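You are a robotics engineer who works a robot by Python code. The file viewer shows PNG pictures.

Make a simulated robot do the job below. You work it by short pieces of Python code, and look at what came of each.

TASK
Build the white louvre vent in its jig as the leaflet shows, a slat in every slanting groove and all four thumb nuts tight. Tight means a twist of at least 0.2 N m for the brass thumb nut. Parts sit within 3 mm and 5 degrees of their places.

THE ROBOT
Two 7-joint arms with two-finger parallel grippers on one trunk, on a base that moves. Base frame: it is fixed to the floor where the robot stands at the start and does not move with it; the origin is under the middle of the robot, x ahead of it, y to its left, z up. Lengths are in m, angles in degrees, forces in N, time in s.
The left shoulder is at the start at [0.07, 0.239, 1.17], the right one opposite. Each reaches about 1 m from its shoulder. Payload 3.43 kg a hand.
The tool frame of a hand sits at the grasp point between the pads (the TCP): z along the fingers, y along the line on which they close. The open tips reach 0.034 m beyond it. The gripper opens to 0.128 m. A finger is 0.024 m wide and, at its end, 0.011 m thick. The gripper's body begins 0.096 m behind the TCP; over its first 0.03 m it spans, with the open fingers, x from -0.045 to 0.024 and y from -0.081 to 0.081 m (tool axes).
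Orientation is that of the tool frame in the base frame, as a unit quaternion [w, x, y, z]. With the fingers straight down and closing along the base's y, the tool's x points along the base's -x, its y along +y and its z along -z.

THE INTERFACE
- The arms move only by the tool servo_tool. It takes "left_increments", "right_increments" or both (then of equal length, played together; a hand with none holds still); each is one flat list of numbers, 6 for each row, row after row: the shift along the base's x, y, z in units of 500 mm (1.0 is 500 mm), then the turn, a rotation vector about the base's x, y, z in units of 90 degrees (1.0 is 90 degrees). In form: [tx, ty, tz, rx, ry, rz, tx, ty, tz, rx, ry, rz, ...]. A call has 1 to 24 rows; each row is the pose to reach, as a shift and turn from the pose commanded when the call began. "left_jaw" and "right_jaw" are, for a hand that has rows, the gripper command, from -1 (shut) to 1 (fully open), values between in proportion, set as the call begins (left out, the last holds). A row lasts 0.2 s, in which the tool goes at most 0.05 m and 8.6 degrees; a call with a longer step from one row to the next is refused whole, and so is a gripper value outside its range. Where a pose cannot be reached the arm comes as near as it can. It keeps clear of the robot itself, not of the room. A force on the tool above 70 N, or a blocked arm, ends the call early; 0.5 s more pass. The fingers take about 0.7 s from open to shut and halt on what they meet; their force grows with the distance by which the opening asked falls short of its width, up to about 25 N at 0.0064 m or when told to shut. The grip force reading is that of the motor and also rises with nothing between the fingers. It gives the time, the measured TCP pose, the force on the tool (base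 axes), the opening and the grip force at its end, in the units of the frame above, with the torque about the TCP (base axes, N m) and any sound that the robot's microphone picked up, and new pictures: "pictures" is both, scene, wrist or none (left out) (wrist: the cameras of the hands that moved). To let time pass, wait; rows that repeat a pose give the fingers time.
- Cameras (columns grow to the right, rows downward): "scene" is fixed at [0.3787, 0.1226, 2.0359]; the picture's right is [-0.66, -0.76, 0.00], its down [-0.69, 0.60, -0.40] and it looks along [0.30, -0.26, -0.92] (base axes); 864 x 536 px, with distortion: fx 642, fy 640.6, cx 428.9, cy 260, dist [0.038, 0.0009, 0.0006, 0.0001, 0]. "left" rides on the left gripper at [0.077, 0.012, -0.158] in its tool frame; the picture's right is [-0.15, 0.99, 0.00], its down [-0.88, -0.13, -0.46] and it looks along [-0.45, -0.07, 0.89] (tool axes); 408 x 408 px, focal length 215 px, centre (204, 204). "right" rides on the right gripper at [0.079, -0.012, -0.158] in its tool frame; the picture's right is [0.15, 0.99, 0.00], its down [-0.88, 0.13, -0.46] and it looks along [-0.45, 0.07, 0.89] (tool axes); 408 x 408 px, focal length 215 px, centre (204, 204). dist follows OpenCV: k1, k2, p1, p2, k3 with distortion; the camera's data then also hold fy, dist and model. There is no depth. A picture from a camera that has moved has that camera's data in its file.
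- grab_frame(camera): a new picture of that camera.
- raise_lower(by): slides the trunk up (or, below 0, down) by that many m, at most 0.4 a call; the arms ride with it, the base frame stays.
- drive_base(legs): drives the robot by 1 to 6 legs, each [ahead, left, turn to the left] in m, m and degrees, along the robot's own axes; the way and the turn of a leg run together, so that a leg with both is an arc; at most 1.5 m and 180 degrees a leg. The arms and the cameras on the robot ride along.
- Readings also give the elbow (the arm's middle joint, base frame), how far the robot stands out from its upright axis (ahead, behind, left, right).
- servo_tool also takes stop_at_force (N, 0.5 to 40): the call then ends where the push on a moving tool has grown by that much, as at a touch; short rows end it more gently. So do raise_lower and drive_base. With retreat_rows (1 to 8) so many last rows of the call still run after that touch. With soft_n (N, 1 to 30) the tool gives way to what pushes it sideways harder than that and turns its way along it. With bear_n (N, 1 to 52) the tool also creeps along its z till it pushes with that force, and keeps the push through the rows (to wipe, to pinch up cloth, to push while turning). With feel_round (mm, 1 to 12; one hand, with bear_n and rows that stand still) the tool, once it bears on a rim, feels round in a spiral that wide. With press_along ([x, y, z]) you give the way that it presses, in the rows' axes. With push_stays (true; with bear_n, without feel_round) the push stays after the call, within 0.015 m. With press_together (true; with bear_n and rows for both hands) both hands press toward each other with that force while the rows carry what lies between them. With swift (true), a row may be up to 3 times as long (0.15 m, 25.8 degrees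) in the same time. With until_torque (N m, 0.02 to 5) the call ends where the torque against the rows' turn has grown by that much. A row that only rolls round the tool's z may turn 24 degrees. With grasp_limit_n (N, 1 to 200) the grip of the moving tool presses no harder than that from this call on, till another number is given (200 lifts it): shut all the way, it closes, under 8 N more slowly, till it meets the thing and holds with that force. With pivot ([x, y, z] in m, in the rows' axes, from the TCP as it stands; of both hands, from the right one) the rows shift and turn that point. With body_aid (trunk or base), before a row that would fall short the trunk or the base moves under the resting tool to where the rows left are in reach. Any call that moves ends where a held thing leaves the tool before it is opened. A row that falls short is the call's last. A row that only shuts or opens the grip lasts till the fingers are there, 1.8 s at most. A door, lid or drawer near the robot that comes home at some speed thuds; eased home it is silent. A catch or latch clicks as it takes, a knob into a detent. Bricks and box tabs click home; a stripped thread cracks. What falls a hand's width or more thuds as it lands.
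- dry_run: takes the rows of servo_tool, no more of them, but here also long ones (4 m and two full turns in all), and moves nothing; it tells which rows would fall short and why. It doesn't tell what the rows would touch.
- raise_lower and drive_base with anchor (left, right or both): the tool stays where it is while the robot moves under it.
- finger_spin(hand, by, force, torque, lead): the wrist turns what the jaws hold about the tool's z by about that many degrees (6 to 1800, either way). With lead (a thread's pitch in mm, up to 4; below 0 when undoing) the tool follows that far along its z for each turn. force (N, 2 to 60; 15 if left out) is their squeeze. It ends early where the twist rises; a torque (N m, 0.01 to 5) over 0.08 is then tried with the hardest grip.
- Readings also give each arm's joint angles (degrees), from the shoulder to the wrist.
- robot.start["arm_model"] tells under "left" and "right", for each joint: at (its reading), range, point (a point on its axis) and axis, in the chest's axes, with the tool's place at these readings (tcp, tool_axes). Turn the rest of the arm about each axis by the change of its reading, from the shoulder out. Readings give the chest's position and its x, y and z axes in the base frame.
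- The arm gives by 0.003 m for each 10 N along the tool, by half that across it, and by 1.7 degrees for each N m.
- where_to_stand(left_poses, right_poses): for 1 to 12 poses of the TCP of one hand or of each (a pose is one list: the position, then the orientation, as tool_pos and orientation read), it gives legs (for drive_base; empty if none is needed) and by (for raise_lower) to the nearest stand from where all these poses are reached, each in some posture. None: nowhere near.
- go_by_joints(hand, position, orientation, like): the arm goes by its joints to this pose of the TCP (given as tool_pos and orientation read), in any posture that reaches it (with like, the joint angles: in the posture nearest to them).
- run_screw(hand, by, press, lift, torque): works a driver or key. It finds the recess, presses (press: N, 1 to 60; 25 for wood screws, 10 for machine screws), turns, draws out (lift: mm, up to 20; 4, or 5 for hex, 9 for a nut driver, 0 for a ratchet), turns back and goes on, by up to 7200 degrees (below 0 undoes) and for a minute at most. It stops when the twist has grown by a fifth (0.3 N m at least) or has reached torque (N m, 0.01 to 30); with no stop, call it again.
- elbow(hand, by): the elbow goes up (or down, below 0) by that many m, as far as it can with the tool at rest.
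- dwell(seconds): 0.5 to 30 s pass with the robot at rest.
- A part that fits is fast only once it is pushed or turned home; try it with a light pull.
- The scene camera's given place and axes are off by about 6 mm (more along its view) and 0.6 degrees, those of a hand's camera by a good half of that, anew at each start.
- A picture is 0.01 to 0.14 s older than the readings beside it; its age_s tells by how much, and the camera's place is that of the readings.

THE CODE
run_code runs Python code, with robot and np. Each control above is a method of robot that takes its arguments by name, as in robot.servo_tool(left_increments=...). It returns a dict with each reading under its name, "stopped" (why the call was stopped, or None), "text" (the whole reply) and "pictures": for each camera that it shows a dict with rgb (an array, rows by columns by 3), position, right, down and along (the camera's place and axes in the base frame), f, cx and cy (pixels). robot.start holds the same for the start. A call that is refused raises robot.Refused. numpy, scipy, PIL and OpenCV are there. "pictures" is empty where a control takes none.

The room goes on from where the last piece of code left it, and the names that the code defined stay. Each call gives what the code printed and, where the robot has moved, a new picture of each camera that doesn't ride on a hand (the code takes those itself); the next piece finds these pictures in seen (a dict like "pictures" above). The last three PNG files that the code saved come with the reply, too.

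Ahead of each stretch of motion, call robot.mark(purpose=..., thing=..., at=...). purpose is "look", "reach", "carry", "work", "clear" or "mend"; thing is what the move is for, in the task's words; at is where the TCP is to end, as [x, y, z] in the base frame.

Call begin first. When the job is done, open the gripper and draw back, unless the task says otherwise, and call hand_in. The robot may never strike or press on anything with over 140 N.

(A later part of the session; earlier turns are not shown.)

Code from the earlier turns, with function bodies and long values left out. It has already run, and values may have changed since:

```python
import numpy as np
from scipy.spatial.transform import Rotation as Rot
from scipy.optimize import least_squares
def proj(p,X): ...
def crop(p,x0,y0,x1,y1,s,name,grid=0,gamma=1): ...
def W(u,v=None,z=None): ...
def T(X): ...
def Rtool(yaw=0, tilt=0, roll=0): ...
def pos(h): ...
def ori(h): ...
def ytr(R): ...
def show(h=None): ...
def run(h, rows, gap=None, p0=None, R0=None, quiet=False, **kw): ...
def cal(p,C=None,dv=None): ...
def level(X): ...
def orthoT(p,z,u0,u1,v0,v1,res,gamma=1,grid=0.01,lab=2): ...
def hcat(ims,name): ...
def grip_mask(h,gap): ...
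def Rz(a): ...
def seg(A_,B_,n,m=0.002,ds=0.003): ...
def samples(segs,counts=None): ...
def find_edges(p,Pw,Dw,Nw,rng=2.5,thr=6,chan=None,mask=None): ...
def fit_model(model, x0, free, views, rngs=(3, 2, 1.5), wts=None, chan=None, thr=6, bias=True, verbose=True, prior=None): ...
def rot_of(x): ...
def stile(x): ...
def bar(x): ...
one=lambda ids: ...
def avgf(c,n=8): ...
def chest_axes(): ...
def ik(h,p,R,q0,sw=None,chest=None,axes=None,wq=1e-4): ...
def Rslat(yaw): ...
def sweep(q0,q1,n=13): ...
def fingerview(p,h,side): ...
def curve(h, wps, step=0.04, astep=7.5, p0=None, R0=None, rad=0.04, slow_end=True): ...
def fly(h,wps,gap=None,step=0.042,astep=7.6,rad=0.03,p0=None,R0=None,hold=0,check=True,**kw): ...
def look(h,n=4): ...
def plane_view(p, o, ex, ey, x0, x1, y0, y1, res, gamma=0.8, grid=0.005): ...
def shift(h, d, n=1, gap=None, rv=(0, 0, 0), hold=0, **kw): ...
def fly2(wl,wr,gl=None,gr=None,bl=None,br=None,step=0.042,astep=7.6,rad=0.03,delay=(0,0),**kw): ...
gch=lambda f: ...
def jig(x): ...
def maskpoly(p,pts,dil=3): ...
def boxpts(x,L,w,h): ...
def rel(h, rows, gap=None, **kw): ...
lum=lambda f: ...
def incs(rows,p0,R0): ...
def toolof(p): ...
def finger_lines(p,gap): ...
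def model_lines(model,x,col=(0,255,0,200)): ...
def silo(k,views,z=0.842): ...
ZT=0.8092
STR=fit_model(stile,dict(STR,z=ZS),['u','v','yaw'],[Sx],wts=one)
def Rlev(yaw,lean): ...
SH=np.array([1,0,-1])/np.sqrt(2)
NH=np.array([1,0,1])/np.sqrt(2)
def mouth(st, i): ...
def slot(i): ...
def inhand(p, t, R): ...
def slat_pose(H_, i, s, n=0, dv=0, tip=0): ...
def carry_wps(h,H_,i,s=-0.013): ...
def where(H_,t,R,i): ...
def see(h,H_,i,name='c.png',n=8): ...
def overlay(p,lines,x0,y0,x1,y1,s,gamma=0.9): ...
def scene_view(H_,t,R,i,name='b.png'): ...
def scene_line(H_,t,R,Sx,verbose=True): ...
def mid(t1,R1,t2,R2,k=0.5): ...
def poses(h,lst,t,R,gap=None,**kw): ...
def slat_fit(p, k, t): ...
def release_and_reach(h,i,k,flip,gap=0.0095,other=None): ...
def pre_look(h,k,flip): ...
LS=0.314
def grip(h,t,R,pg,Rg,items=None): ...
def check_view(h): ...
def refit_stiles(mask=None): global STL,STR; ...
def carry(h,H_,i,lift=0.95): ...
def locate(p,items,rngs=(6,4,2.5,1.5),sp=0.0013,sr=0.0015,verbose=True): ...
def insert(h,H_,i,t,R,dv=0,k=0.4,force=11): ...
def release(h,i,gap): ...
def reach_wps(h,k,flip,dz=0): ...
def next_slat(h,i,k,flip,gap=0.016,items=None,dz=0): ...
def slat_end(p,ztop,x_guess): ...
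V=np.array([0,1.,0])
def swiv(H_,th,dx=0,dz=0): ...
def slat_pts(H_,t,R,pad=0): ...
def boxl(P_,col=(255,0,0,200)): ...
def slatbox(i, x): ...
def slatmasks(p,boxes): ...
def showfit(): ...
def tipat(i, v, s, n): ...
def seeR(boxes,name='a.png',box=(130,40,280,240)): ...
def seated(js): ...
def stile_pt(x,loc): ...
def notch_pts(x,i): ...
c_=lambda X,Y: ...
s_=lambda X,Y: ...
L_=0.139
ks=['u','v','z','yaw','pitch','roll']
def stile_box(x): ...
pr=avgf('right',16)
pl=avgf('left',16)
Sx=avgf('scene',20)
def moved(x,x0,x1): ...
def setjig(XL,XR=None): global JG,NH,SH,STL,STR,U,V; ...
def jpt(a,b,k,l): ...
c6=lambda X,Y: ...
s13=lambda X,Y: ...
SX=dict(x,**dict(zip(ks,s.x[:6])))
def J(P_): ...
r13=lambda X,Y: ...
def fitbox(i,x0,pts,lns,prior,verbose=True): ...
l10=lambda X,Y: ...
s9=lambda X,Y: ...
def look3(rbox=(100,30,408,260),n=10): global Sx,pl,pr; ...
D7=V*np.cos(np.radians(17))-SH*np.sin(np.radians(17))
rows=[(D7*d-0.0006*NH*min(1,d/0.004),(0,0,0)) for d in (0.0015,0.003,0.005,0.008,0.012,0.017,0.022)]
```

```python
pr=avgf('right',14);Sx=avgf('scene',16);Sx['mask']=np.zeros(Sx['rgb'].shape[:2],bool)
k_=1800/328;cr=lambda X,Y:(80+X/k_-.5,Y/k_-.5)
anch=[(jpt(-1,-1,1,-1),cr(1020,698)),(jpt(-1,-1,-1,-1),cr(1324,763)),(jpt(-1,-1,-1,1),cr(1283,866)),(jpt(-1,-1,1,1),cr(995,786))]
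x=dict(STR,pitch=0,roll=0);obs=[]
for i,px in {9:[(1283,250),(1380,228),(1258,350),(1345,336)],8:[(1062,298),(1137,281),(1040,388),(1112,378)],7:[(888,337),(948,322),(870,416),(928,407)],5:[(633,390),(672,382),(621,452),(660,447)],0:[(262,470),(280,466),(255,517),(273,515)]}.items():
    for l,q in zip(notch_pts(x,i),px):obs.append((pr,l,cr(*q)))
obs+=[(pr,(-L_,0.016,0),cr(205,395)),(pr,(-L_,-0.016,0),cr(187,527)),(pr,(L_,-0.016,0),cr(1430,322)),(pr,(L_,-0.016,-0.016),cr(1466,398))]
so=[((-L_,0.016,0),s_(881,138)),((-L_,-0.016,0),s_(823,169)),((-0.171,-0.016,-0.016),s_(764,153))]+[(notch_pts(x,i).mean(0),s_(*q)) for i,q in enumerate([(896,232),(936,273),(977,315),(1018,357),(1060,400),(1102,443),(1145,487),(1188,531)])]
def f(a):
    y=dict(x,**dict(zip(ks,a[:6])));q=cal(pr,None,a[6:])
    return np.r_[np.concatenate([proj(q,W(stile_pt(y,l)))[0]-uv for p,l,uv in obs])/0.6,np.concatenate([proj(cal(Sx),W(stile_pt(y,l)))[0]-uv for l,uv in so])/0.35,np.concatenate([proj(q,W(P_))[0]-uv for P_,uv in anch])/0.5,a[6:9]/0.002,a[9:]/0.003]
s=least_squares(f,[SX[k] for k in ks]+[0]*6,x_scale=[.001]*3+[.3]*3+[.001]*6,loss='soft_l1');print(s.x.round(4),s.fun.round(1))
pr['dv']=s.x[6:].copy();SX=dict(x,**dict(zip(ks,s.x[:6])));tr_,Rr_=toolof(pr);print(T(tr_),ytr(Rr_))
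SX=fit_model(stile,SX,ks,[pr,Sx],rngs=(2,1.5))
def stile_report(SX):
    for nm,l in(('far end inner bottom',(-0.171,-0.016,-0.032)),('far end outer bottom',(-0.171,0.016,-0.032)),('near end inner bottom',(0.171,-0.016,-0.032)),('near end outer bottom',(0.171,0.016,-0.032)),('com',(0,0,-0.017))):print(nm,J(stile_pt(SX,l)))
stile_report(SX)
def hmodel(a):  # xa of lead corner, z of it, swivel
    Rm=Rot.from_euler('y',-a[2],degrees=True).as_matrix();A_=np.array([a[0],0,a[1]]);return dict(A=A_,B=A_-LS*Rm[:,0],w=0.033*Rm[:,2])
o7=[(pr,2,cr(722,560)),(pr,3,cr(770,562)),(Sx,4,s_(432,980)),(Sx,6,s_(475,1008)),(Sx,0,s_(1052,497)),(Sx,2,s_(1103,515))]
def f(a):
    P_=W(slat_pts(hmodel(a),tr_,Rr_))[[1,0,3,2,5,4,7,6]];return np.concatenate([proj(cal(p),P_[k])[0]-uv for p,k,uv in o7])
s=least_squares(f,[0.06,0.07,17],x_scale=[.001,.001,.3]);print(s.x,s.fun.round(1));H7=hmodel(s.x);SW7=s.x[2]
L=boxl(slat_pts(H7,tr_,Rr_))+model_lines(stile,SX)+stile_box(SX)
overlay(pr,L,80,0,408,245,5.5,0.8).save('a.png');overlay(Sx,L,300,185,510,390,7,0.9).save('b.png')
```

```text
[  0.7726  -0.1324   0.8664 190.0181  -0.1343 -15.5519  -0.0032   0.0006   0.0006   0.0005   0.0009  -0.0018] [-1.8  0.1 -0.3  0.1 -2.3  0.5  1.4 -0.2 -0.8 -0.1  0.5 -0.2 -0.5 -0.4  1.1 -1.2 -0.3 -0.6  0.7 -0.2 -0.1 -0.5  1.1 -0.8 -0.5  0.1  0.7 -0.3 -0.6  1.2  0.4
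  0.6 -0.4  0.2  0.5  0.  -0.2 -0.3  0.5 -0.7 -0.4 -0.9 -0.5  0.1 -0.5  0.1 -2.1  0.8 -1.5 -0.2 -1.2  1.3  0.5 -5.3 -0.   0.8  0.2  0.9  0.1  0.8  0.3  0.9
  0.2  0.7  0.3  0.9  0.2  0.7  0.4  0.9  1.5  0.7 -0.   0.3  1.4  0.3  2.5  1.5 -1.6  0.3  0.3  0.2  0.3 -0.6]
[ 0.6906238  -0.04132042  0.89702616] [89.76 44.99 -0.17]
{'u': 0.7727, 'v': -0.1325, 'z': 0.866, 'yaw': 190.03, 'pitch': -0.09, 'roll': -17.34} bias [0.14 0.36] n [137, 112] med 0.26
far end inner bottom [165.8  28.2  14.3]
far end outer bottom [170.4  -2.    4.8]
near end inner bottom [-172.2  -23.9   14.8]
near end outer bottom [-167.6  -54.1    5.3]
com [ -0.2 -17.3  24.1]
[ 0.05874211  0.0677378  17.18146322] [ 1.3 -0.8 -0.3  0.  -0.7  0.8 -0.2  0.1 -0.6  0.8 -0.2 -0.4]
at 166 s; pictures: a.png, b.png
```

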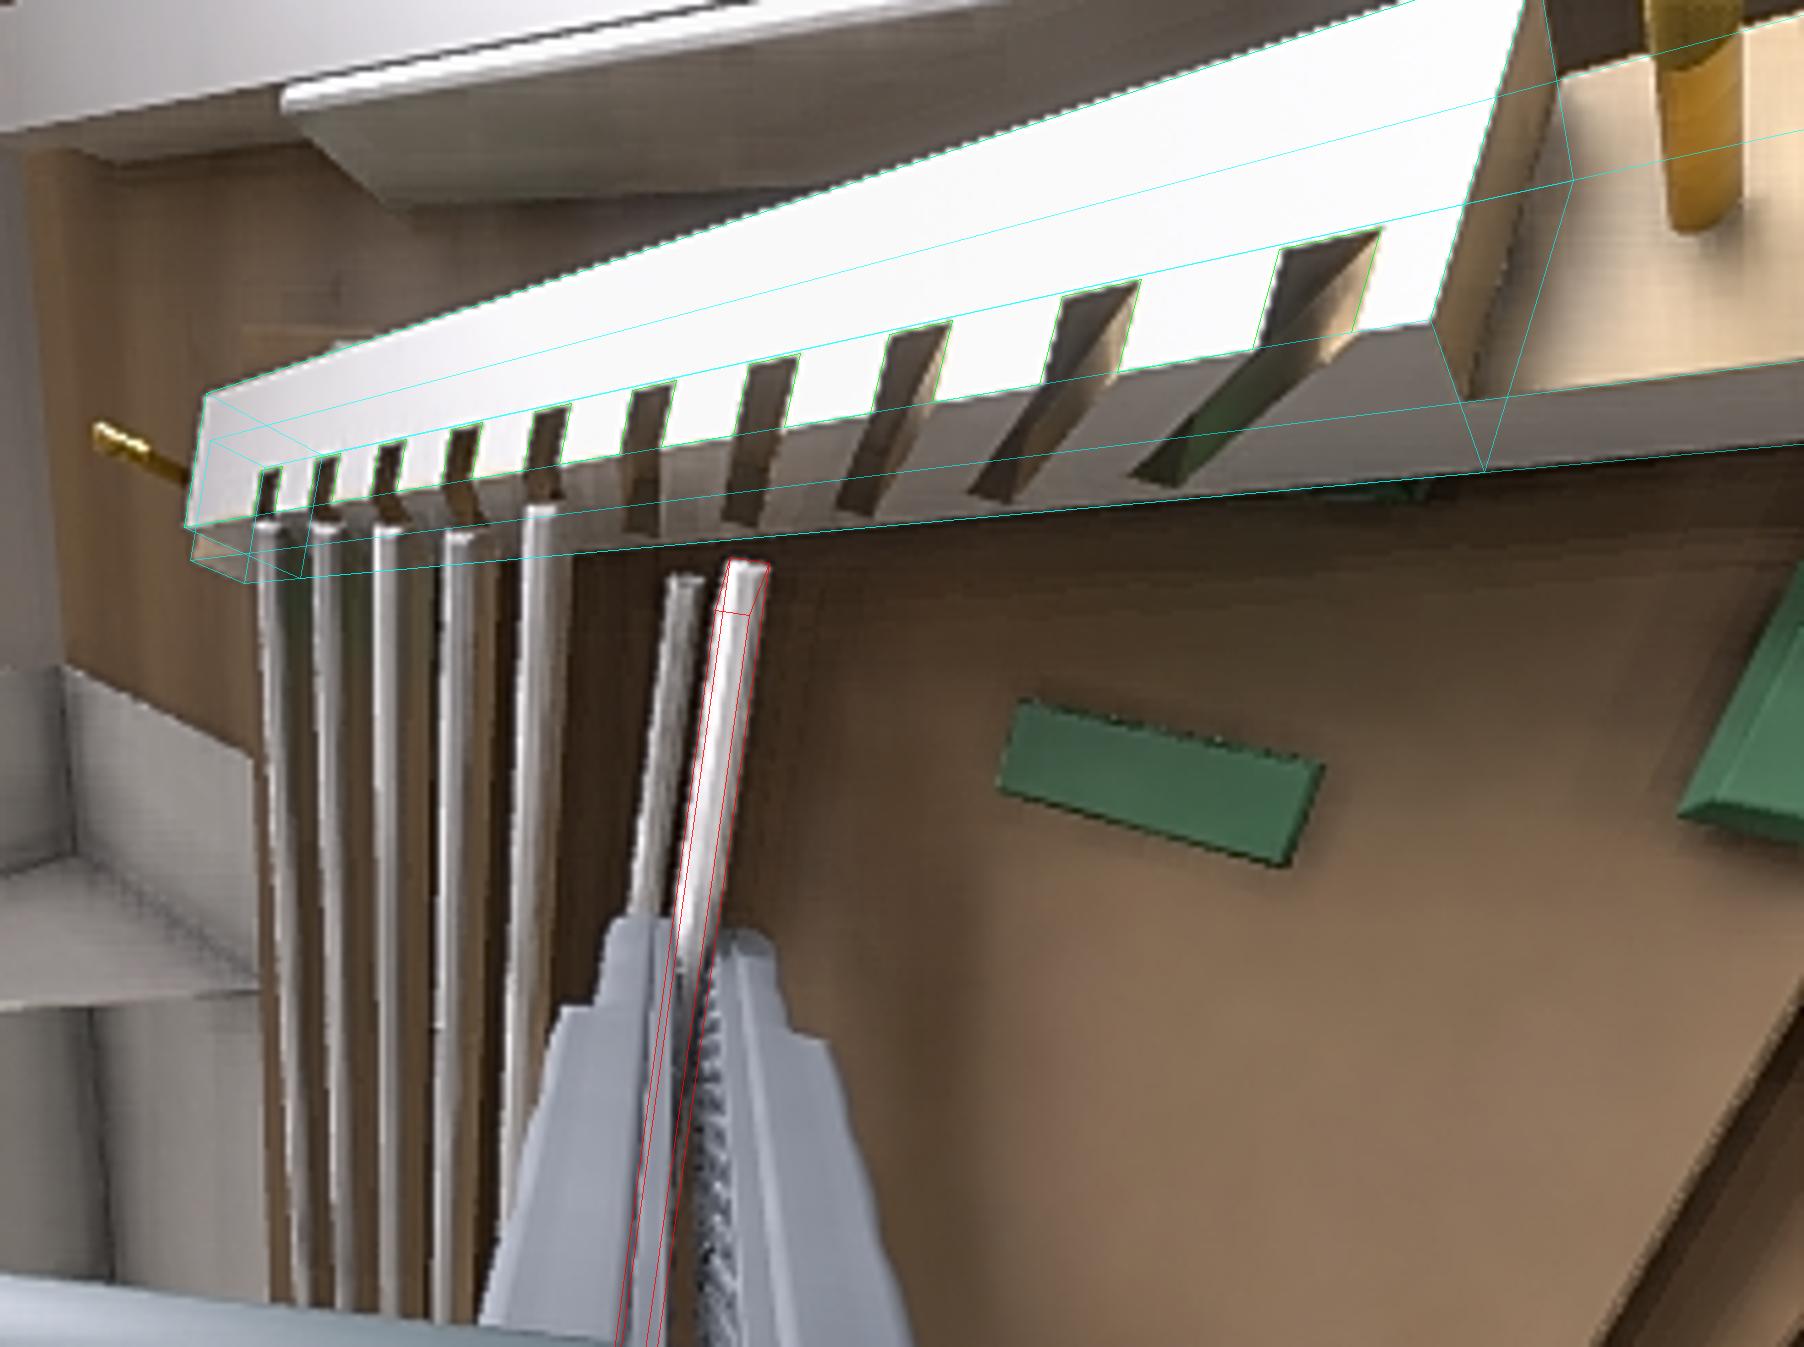

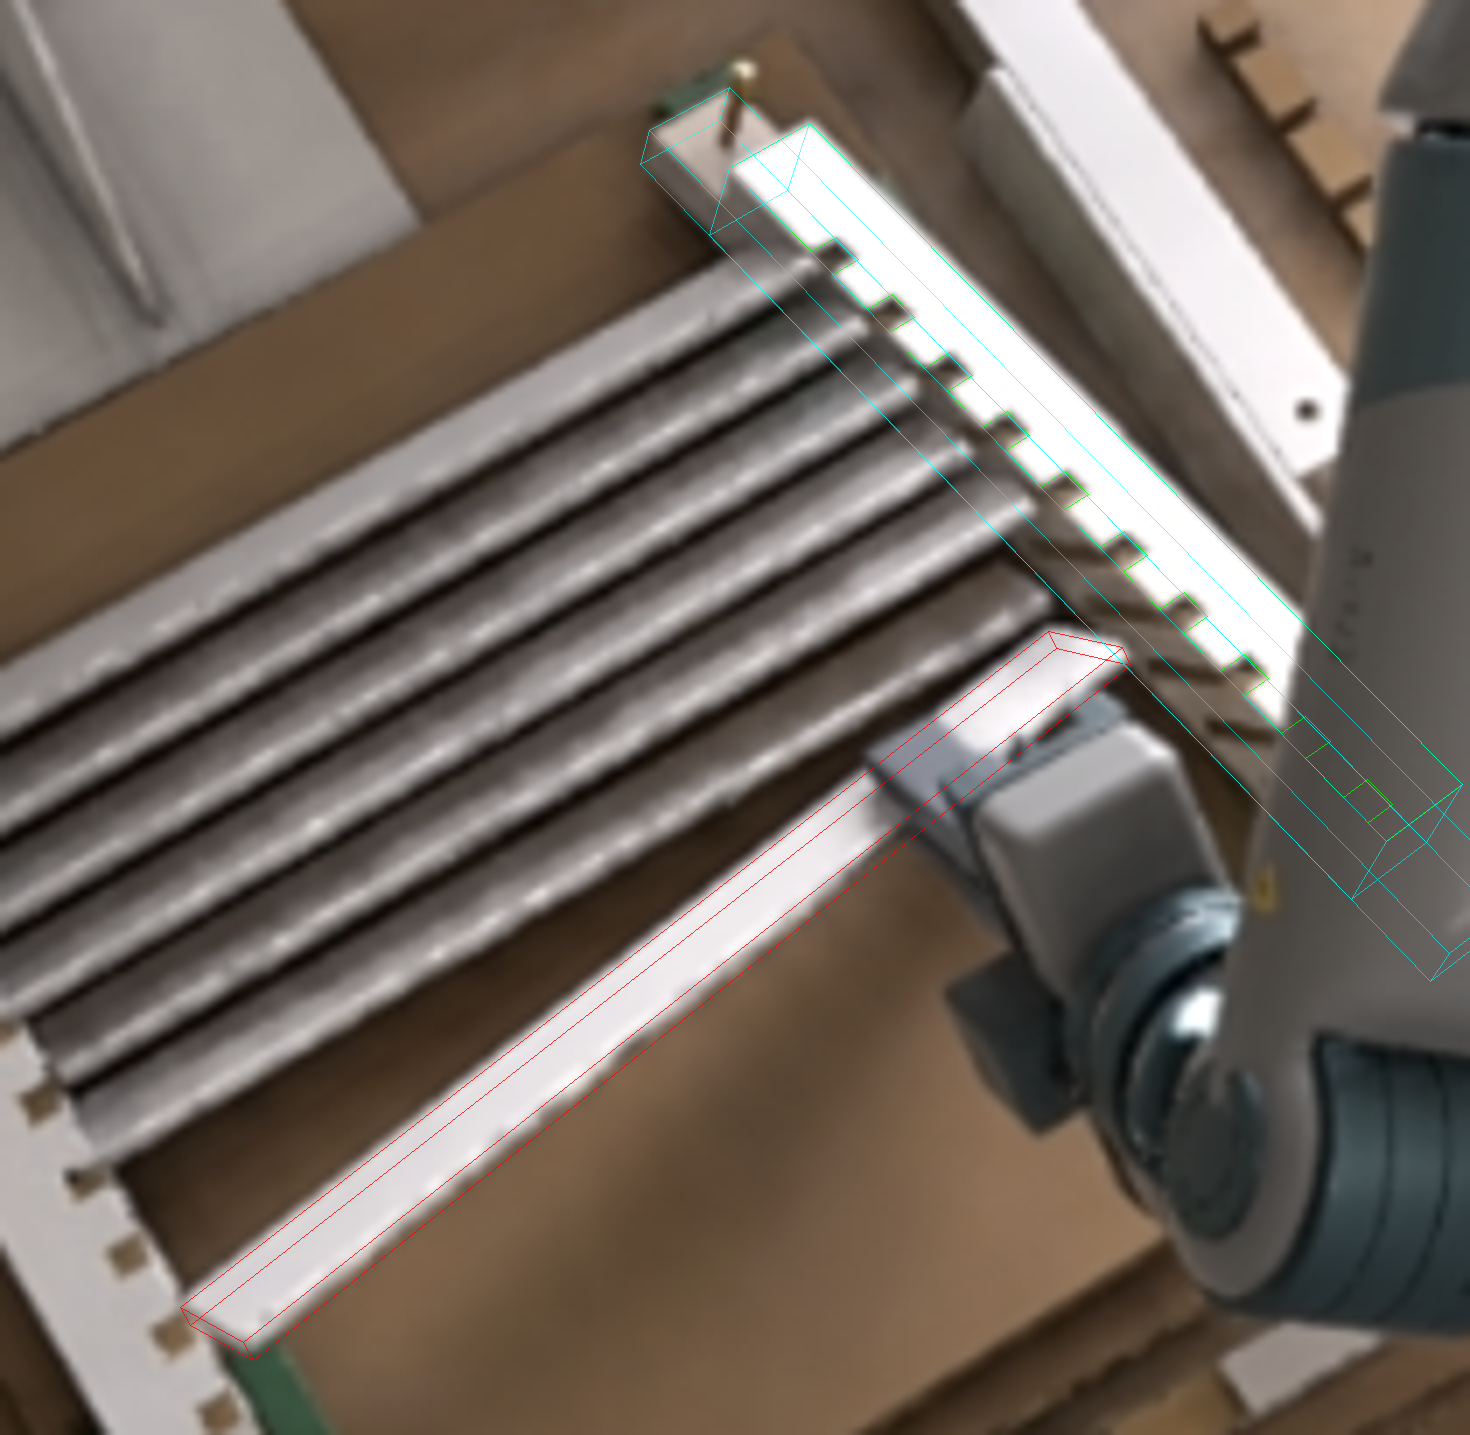

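```python
def plan(h,lead=(),wps=(),tail=(),p0=None,R0=None,step=0.042,astep=7.6,rad=0.03):
    # lead and tail are exact rows (straight, slow parts near the work); wps is the free flight between them
    p=pos(h) if p0 is None else p0;R=ori(h) if R0 is None else R0;rows=[]
    for w,Rw in lead:R=R if Rw is None else Rw;p=W(w);rows.append((p,R))
    if len(wps):rows+=curve(h,list(wps),step,astep,p,R,rad);p,R=rows[-1]
    for w,Rw in tail:R=R if Rw is None else Rw;rows.append((W(w),R))
    return rows
def drycheck(rowsd,base):
    n=max(len(r) for r in rowsd.values());k=int(np.ceil(n/24))
    t=robot.dry_run(**{h+'_increments':incs(rowsd[h][::-1][::k][::-1],*base[h]) for h in rowsd})['text']
    if 'every row is in reach' not in t: raise RuntimeError(t)
def go(h,lead=(),wps=(),tail=(),p0=None,R0=None,gap=None,rad=0.03,step=0.042,**kw):
    p0=pos(h) if p0 is None else p0;R0=ori(h) if R0 is None else R0
    rows=plan(h,lead,wps,tail,p0,R0,rad=rad,step=step);drycheck({h:rows},{h:(p0,R0)});return run(h,rows,gap,p0,R0,quiet=True,**kw)
def out(h,d,ds=(0.008,0.022,0.04,0.06),t=None):
    t=T(pos(h)) if t is None else t;return [(t+np.array(d)*k,None) for k in ds]
Z=np.array([0,0,1.])
R7=Rtool(0,-(SW7+0.7));P7=np.array([0.625,-0.365,ZT])-T(R7@H7['A']);print(P7,T(R7@H7['B'])+P7)
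lead=out('right',-SH,(0.01,0.028,0.05))
a=lead[-1][0];wps=[(a+[0,0,0.06],None)]
b=P7+[0,0,0.12];R_a=ori('right')
for k in(0.25,0.5,0.75):wps.append((wps[0][0]+(b-wps[0][0])*k+[0,0,0.02*np.sin(np.pi*k)],mid(a,R_a,b,R7,k)[1]))
wps+=[(b,R7),(P7+[0,0,0.03],R7)]
rows=plan('right',lead,wps,[(P7+[0,0,0.018],None),(P7+[0,0,0.012],None)])
for p_,R_ in rows:
    q=slat_pts(H7,p_,R_);print(T(p_).round(3),q[0].round(3),q[4].round(3))
drycheck({'right':rows},{'right':(pos('right'),ori('right'))})
```

```text
[ 0.70170331 -0.365       0.85562896] [ 0.93897657 -0.365       0.80536386]
[ 0.685 -0.04   0.902] [ 0.731 -0.099  0.852] [0.666 0.201 0.917]
[ 0.673 -0.04   0.914] [ 0.718 -0.099  0.864] [0.653 0.201 0.93 ]
[ 0.657 -0.041  0.93 ] [ 0.703 -0.1    0.88 ] [0.638 0.201 0.945]
[ 0.657 -0.041  0.971] [ 0.702 -0.1    0.92 ] [0.639 0.2   0.986]
[ 0.659 -0.054  0.991] [ 0.699 -0.115  0.939] [0.656 0.188 1.011]
[ 0.662 -0.077  0.995] [ 0.691 -0.141  0.938] [0.688 0.163 1.02 ]
[ 0.665 -0.1    0.998] [ 0.684 -0.165  0.938] [0.72  0.134 1.027]
[ 0.668 -0.124  1.   ] [ 0.676 -0.188  0.938] [0.751 0.102 1.032]
[ 0.672 -0.147  1.001] [ 0.668 -0.21   0.937] [0.782 0.067 1.033]
[ 0.675 -0.17   1.002] [ 0.66  -0.23   0.937] [0.81  0.028 1.032]
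[ 0.678 -0.194  1.002] [ 0.653 -0.25   0.937] [ 0.837 -0.012  1.029]
[ 0.681 -0.217  1.001] [ 0.646 -0.268  0.936] [ 0.861 -0.056  1.022]
[ 0.684 -0.24   0.998] [ 0.64  -0.285  0.934] [ 0.883 -0.101  1.012]
[ 0.688 -0.264  0.996] [ 0.635 -0.3    0.934] [ 0.901 -0.148  1.   ]
[ 0.691 -0.287  0.992] [ 0.63  -0.316  0.933] [ 0.916 -0.197  0.986]
[ 0.694 -0.31   0.988] [ 0.627 -0.33   0.931] [ 0.927 -0.246  0.969]
[ 0.697 -0.333  0.983] [ 0.625 -0.344  0.93 ] [ 0.935 -0.295  0.951]
[ 0.7   -0.356  0.976] [ 0.625 -0.357  0.927] [ 0.938 -0.342  0.931]
[ 0.702 -0.365  0.948] [ 0.625 -0.362  0.902] [ 0.939 -0.362  0.898]
[ 0.702 -0.365  0.907] [ 0.625 -0.362  0.86 ] [ 0.939 -0.362  0.856]
[ 0.702 -0.365  0.886] [ 0.625 -0.362  0.839] [ 0.939 -0.362  0.835]
[ 0.702 -0.365  0.874] [ 0.625 -0.362  0.827] [ 0.939 -0.362  0.823]
[ 0.702 -0.365  0.868] [ 0.625 -0.362  0.821] [ 0.939 -0.362  0.817]
Traceback (most recent call last):
  File "code103", line 27, in <module>
    drycheck({'right':rows},{'right':(pos('right'),ori('right'))})
    ~~~~~~~~^^^^^^^^^^^^^^^^^^^^^^^^^^^^^^^^^^^^^^^^^^^^^^^^^^^^^^
  File "code103", line 11, in drycheck
    if 'every row is in reach' not in t: raise RuntimeError(t)
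                                         ^^^^^^^^^^^^^^^^^^^^^
RuntimeError: right hand would fall short: row 5 (row 5: joint 4 at its end (1 is at the shoulder); short by 0.026 m and 4.0 degrees; another posture of the arm reaches the last pose; with body_aid the robot looks for a place from which the rows are in reach)
at 166 s; pictures: scene
```

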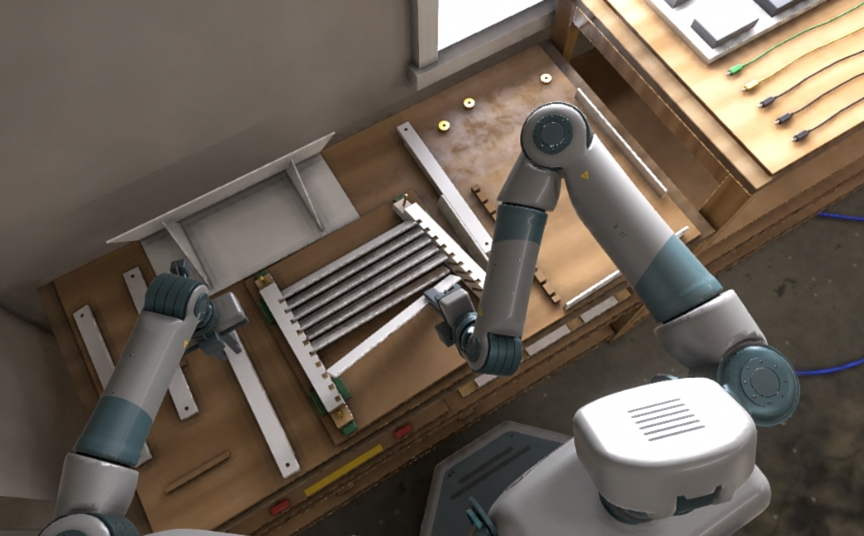

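```python
lead=out('right',-SH,(0.008,0.02,0.032))
a=lead[-1][0];Rm_=Rlev(85,18)
wps=[(a+[0.008,0,0.035],Rlev(90,37)),(np.array([0.705,-0.06,0.985]),Rm_)]
b=P7+[0,0,0.12]
for k in(0.25,0.5,0.75):wps.append((wps[1][0]+(b-wps[1][0])*k+[0,0,0.015*np.sin(np.pi*k)],mid(a,Rm_,b,R7,k)[1]))
wps+=[(b,R7),(P7+[0,0,0.03],R7)];tail=[(P7+[0,0,0.018],None),(P7+[0,0,0.012],None)]
rows=plan('right',lead,wps,tail)
for p_,R_ in rows:
    q=slat_pts(H7,p_,R_);print(T(p_).round(3),q[0].round(3),q[4].round(3))
drycheck({'right':rows},{'right':(pos('right'),ori('right'))})
robot.mark(purpose='mend',thing='slat 7, stood on the bench for now',at=list(W(P7)))
go('right',lead,wps,tail);show('right')
pr=avgf('right',8);Sx=avgf('scene',10);tr_,Rr_=toolof(pr)
L=boxl(slat_pts(H7,tr_,Rr_));print(slat_pts(H7,pos('right'),ori('right'))[[0,4]])
overlay(pr,L,50,0,350,260,4,0.9).save('a.png');overlay(Sx,L,400,120,640,340,6,0.9).save('b.png')
```

```text
[ 0.687 -0.04   0.9  ] [ 0.732 -0.099  0.85 ] [0.667 0.201 0.916]
[ 0.678 -0.04   0.909] [ 0.724 -0.099  0.859] [0.659 0.201 0.924]
[ 0.67  -0.04   0.917] [ 0.715 -0.099  0.867] [0.651 0.201 0.933]
[ 0.678 -0.042  0.947] [ 0.716 -0.1    0.891] [0.662 0.2   0.965]
[ 0.687 -0.047  0.963] [ 0.717 -0.106  0.903] [0.678 0.195 0.984]
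[ 0.697 -0.054  0.975] [ 0.718 -0.114  0.912] [0.699 0.187 0.998]
[ 0.704 -0.068  0.985] [ 0.714 -0.128  0.919] [0.724 0.173 1.008]
[ 0.705 -0.089  0.988] [ 0.706 -0.15   0.922] [0.751 0.148 1.01 ]
[ 0.704 -0.115  0.991] [ 0.695 -0.175  0.925] [0.781 0.115 1.011]
[ 0.704 -0.137  0.993] [ 0.686 -0.196  0.928] [0.806 0.082 1.01 ]
[ 0.704 -0.163  0.994] [ 0.676 -0.219  0.929] [0.833 0.042 1.007]
[ 0.704 -0.188  0.995] [ 0.666 -0.24   0.931] [ 0.858 -0.002  1.002]
[ 0.703 -0.211  0.995] [ 0.658 -0.258  0.933] [ 0.878 -0.043  0.997]
[ 0.703 -0.237  0.993] [ 0.65  -0.277  0.933] [ 0.898 -0.092  0.988]
[ 0.703 -0.262  0.991] [ 0.643 -0.295  0.933] [ 0.914 -0.143  0.978]
[ 0.703 -0.285  0.989] [ 0.637 -0.311  0.933] [ 0.925 -0.19   0.968]
[ 0.702 -0.31   0.985] [ 0.632 -0.328  0.932] [ 0.934 -0.244  0.955]
[ 0.702 -0.333  0.981] [ 0.628 -0.342  0.931] [ 0.938 -0.293  0.943]
[ 0.702 -0.357  0.974] [ 0.626 -0.357  0.926] [ 0.939 -0.344  0.926]
[ 0.702 -0.365  0.944] [ 0.625 -0.362  0.898] [ 0.939 -0.362  0.894]
[ 0.702 -0.365  0.907] [ 0.625 -0.362  0.86 ] [ 0.939 -0.362  0.856]
[ 0.702 -0.365  0.886] [ 0.625 -0.362  0.839] [ 0.939 -0.362  0.835]
[ 0.702 -0.365  0.874] [ 0.625 -0.362  0.827] [ 0.939 -0.362  0.823]
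[ 0.702 -0.365  0.868] [ 0.625 -0.362  0.821] [ 0.939 -0.362  0.817]
right uvz [ 0.7025 -0.368   0.8685] yaw,tilt,roll [  0.22 -18.11  -0.3 ] F [-0.2  0.3  0.5] M [0.02 0.02 0.02] gap 0.0049 g 24.7 
   q [98.8, 55.2, -113.1, 111.0, 103.6, -84.3, 52.0] elbow [ 0.56  -0.611  1.194]
t 170.8 stopped None chest [ 0.226 -0.039  1.163]
[[ 0.62564772 -0.36546061  0.8223669 ]
 [ 0.93960436 -0.36432987  0.81727253]]
at 171 s; pictures: scene, a.png, b.png
```

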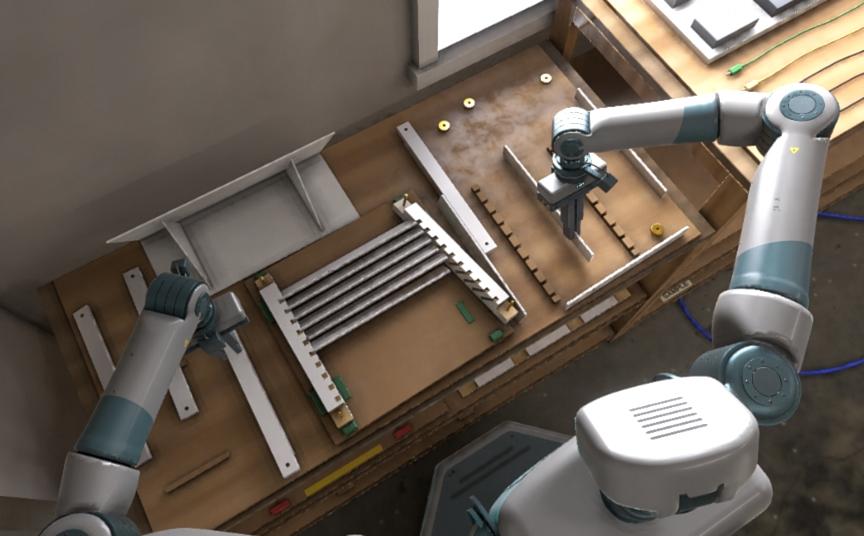

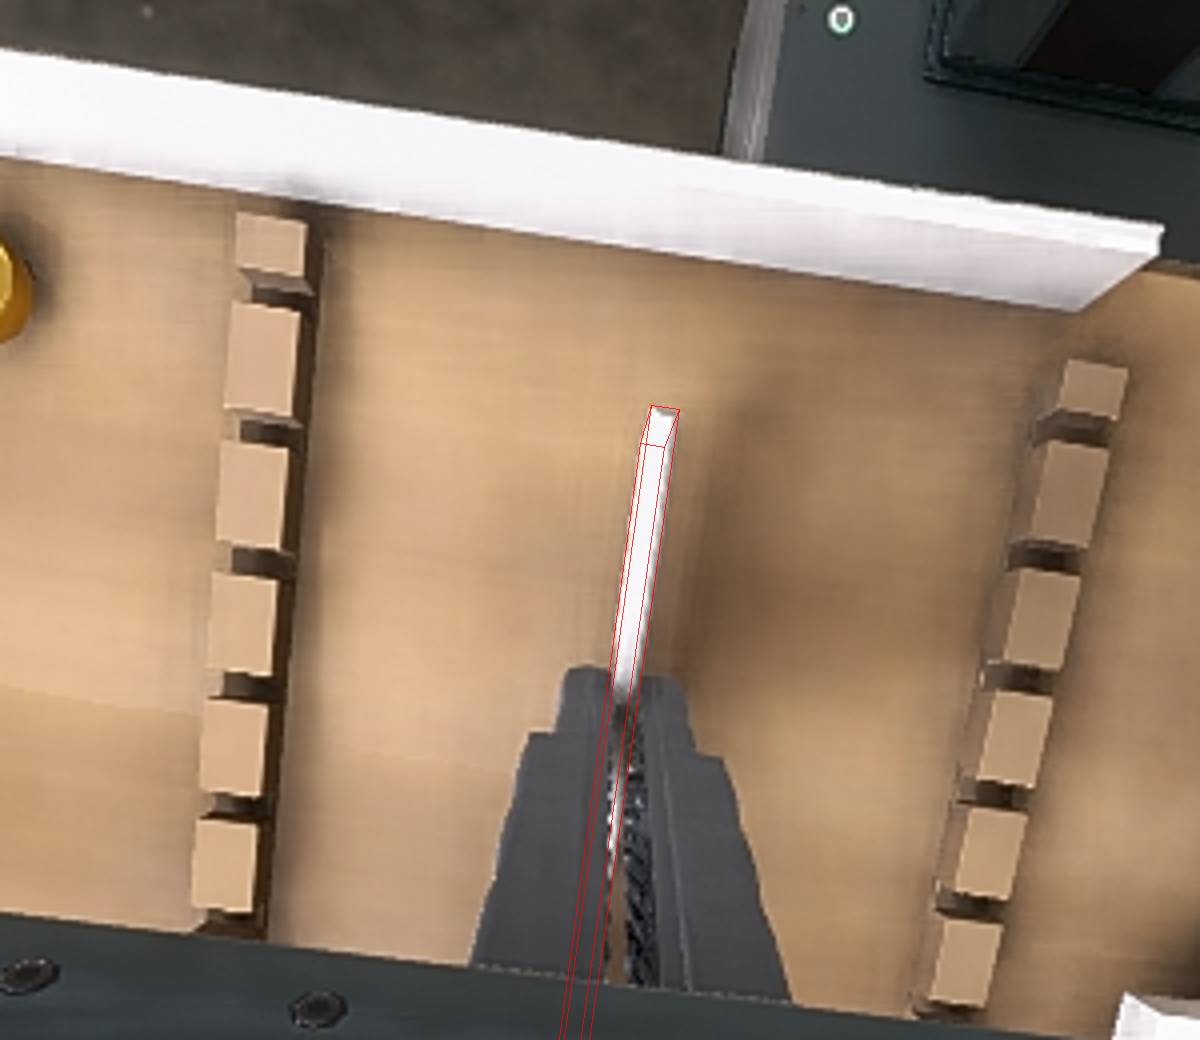

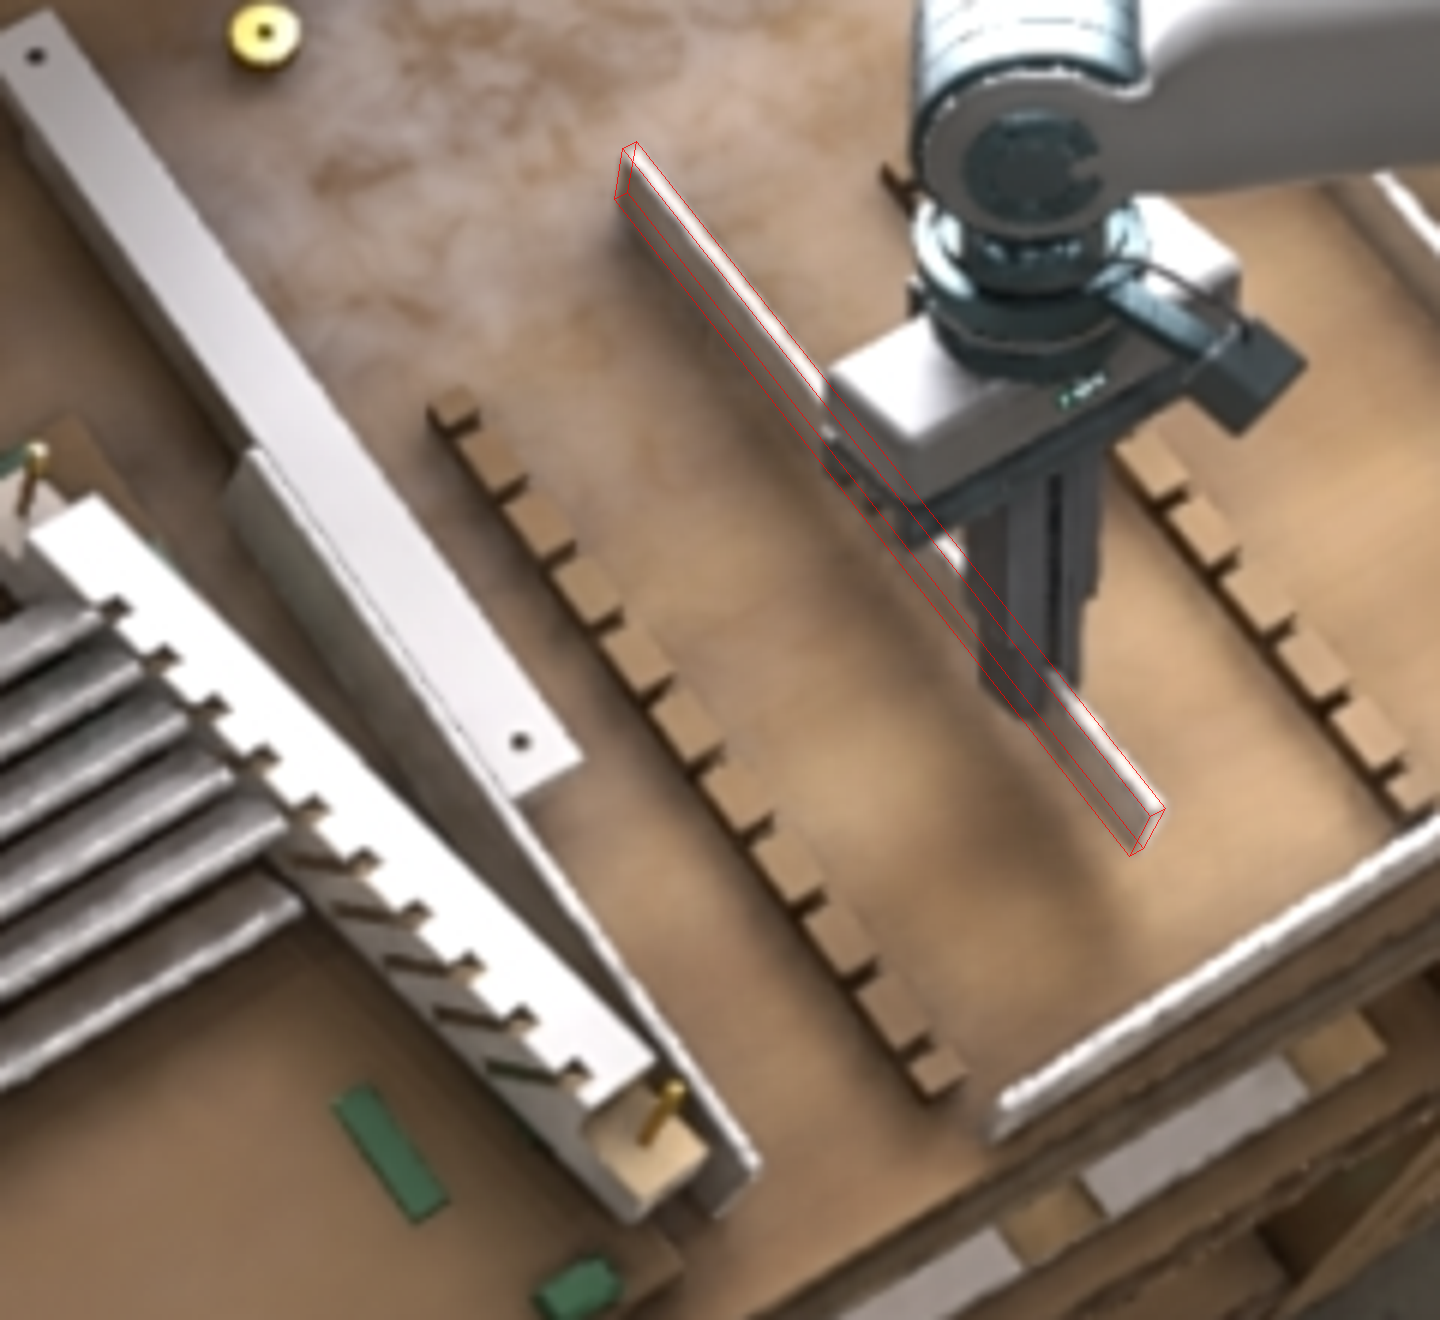

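```python
rel('right',[(-Z*d,(0,0,0)) for d in(0.004,0.007,0.009,0.0105,0.012,0.0132,0.0144,0.0156)],stop_at_force=5);show('right')
print(slat_pts(H7,pos('right'),ori('right'))[[0,4]])
```

```text
>> ["stopped in row 6 (right hand): the force on the tool changed by as much as was asked; the commanded pose now lies on the row's line, as far along as the tool got"]
right uvz [ 0.7036 -0.3672  0.8593] yaw,tilt,roll [  0.2  -17.54  -0.14] F [ 0.6 -0.1  0.6] M [ 0.04 -0.28  0.02] gap 0.0049 g 25.1 
   q [97.7, 55.3, -113.2, 111.2, 102.2, -83.2, 52.4] elbow [ 0.561 -0.611  1.188]
t 172.6 stopped stopped in row 6 (right hand): the force on the tool changed by as much as was asked; the commanded pose now lies on the row's line, as far along as the tool got chest [ 0.226 -0.039  1.163]
[[ 0.62719439 -0.36451458  0.81240911]
 [ 0.94118651 -0.36345543  0.81045168]]
at 173 s; pictures: scene
```

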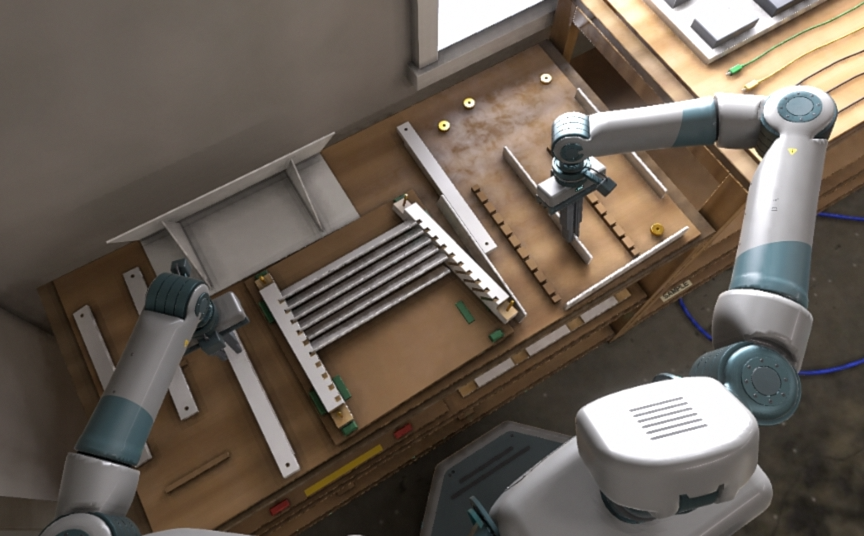

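```python
rel('right',[(-Z*0.001,(0,0,0))]*3,stop_at_force=8);show('right')
```

```text
right uvz [ 0.7031 -0.367   0.8592] yaw,tilt,roll [  0.08 -17.54  -0.12] F [-0.5 -0.8  1.1] M [-0.01 -0.25 -0.04] gap 0.0049 g 24.9 
   q [97.7, 55.3, -113.2, 111.3, 102.2, -83.2, 52.4] elbow [ 0.561 -0.614  1.188]
t 173.4 stopped None chest [ 0.226 -0.039  1.163]
at 173 s; pictures: scene
```

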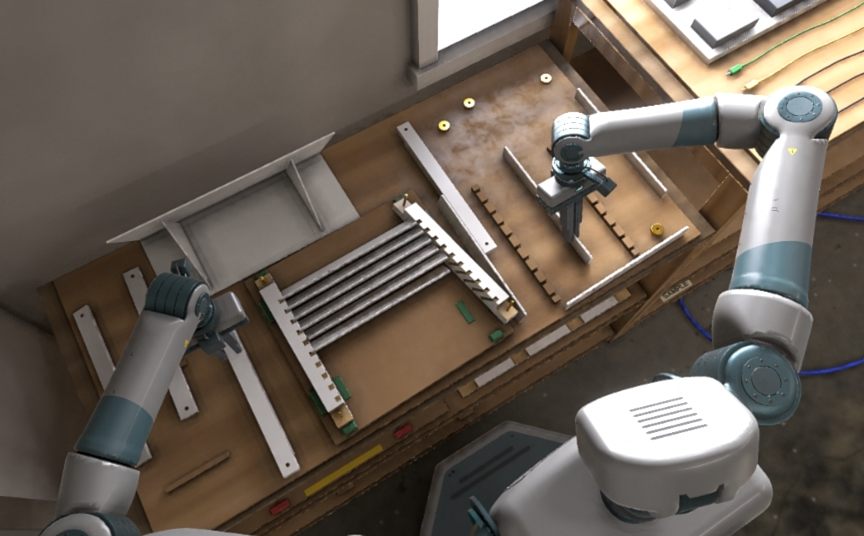

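```python
rel('right',[(-Z*d,(0,0,0)) for d in(0.001,0.002,0.0028,0.0035,0.0042,0.0042,0.0042)],stop_at_force=7);show('right')
```

```text
>> ["stopped in row 5 (right hand): the force on the tool changed by as much as was asked; the commanded pose now lies on the row's line, as far along as the tool got"]
right uvz [ 0.7032 -0.3672  0.8592] yaw,tilt,roll [  0.34 -17.64  -0.28] F [ 1.4 -0.5  0.7] M [ 0.02 -0.21  0.  ] gap 0.0049 g 24.9 
   q [97.6, 55.3, -113.0, 111.2, 102.2, -83.3, 52.3] elbow [ 0.562 -0.613  1.188]
t 174.8 stopped stopped in row 5 (right hand): the force on the tool changed by as much as was asked; the commanded pose now lies on the row's line, as far along as the tool got chest [ 0.226 -0.039  1.163]
at 175 s; pictures: scene
```

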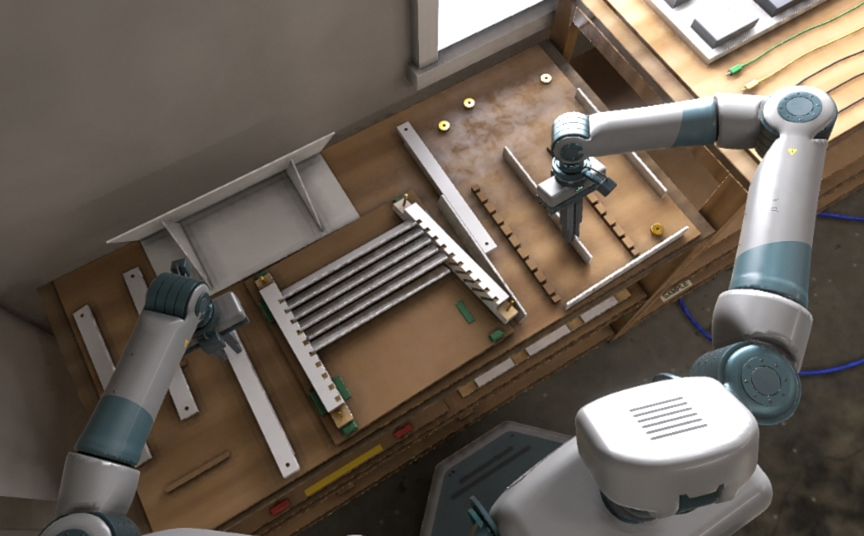

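```python
robot.mark(purpose='clear',thing='slat 7',at=list(W(T(pos('right'))+0.07*Z)))
shift('right',(0,0,0),gap=0.024);show('right')
go('right',out('right',Z,(0.008,0.024,0.048,0.07)));show('right')
pr=avgf('right',6);Sx=avgf('scene',10);pl=avgf('left',10)
overlay(pr,[],0,0,408,260,3,0.9).save('a.png');overlay(Sx,[],400,120,640,340,6,0.9).save('b.png')
```

```text
right uvz [ 0.7023 -0.3676  0.8582] yaw,tilt,roll [  0.34 -17.76  -0.29] F [-0.1  0.9 -0.6] M [ 0.01 -0.02 -0.02] gap 0.024 g 0.2 
   q [97.5, 55.3, -113.1, 111.2, 102.2, -83.3, 52.3] elbow [ 0.559 -0.613  1.189]
t 175.5 stopped None chest [ 0.226 -0.039  1.163]
right uvz [ 0.7022 -0.3668  0.9278] yaw,tilt,roll [  0.34 -17.76  -0.29] F [-0.5  0.1  0.9] M [-0.03 -0.01  0.01] gap 0.024 g 0.1 
   q [103.1, 56.4, -109.3, 112.4, 107.6, -90.2, 53.2] elbow [ 0.551 -0.617  1.217]
t 176.9 stopped None chest [ 0.226 -0.039  1.163]
at 177 s; pictures: scene, a.png, b.png
```

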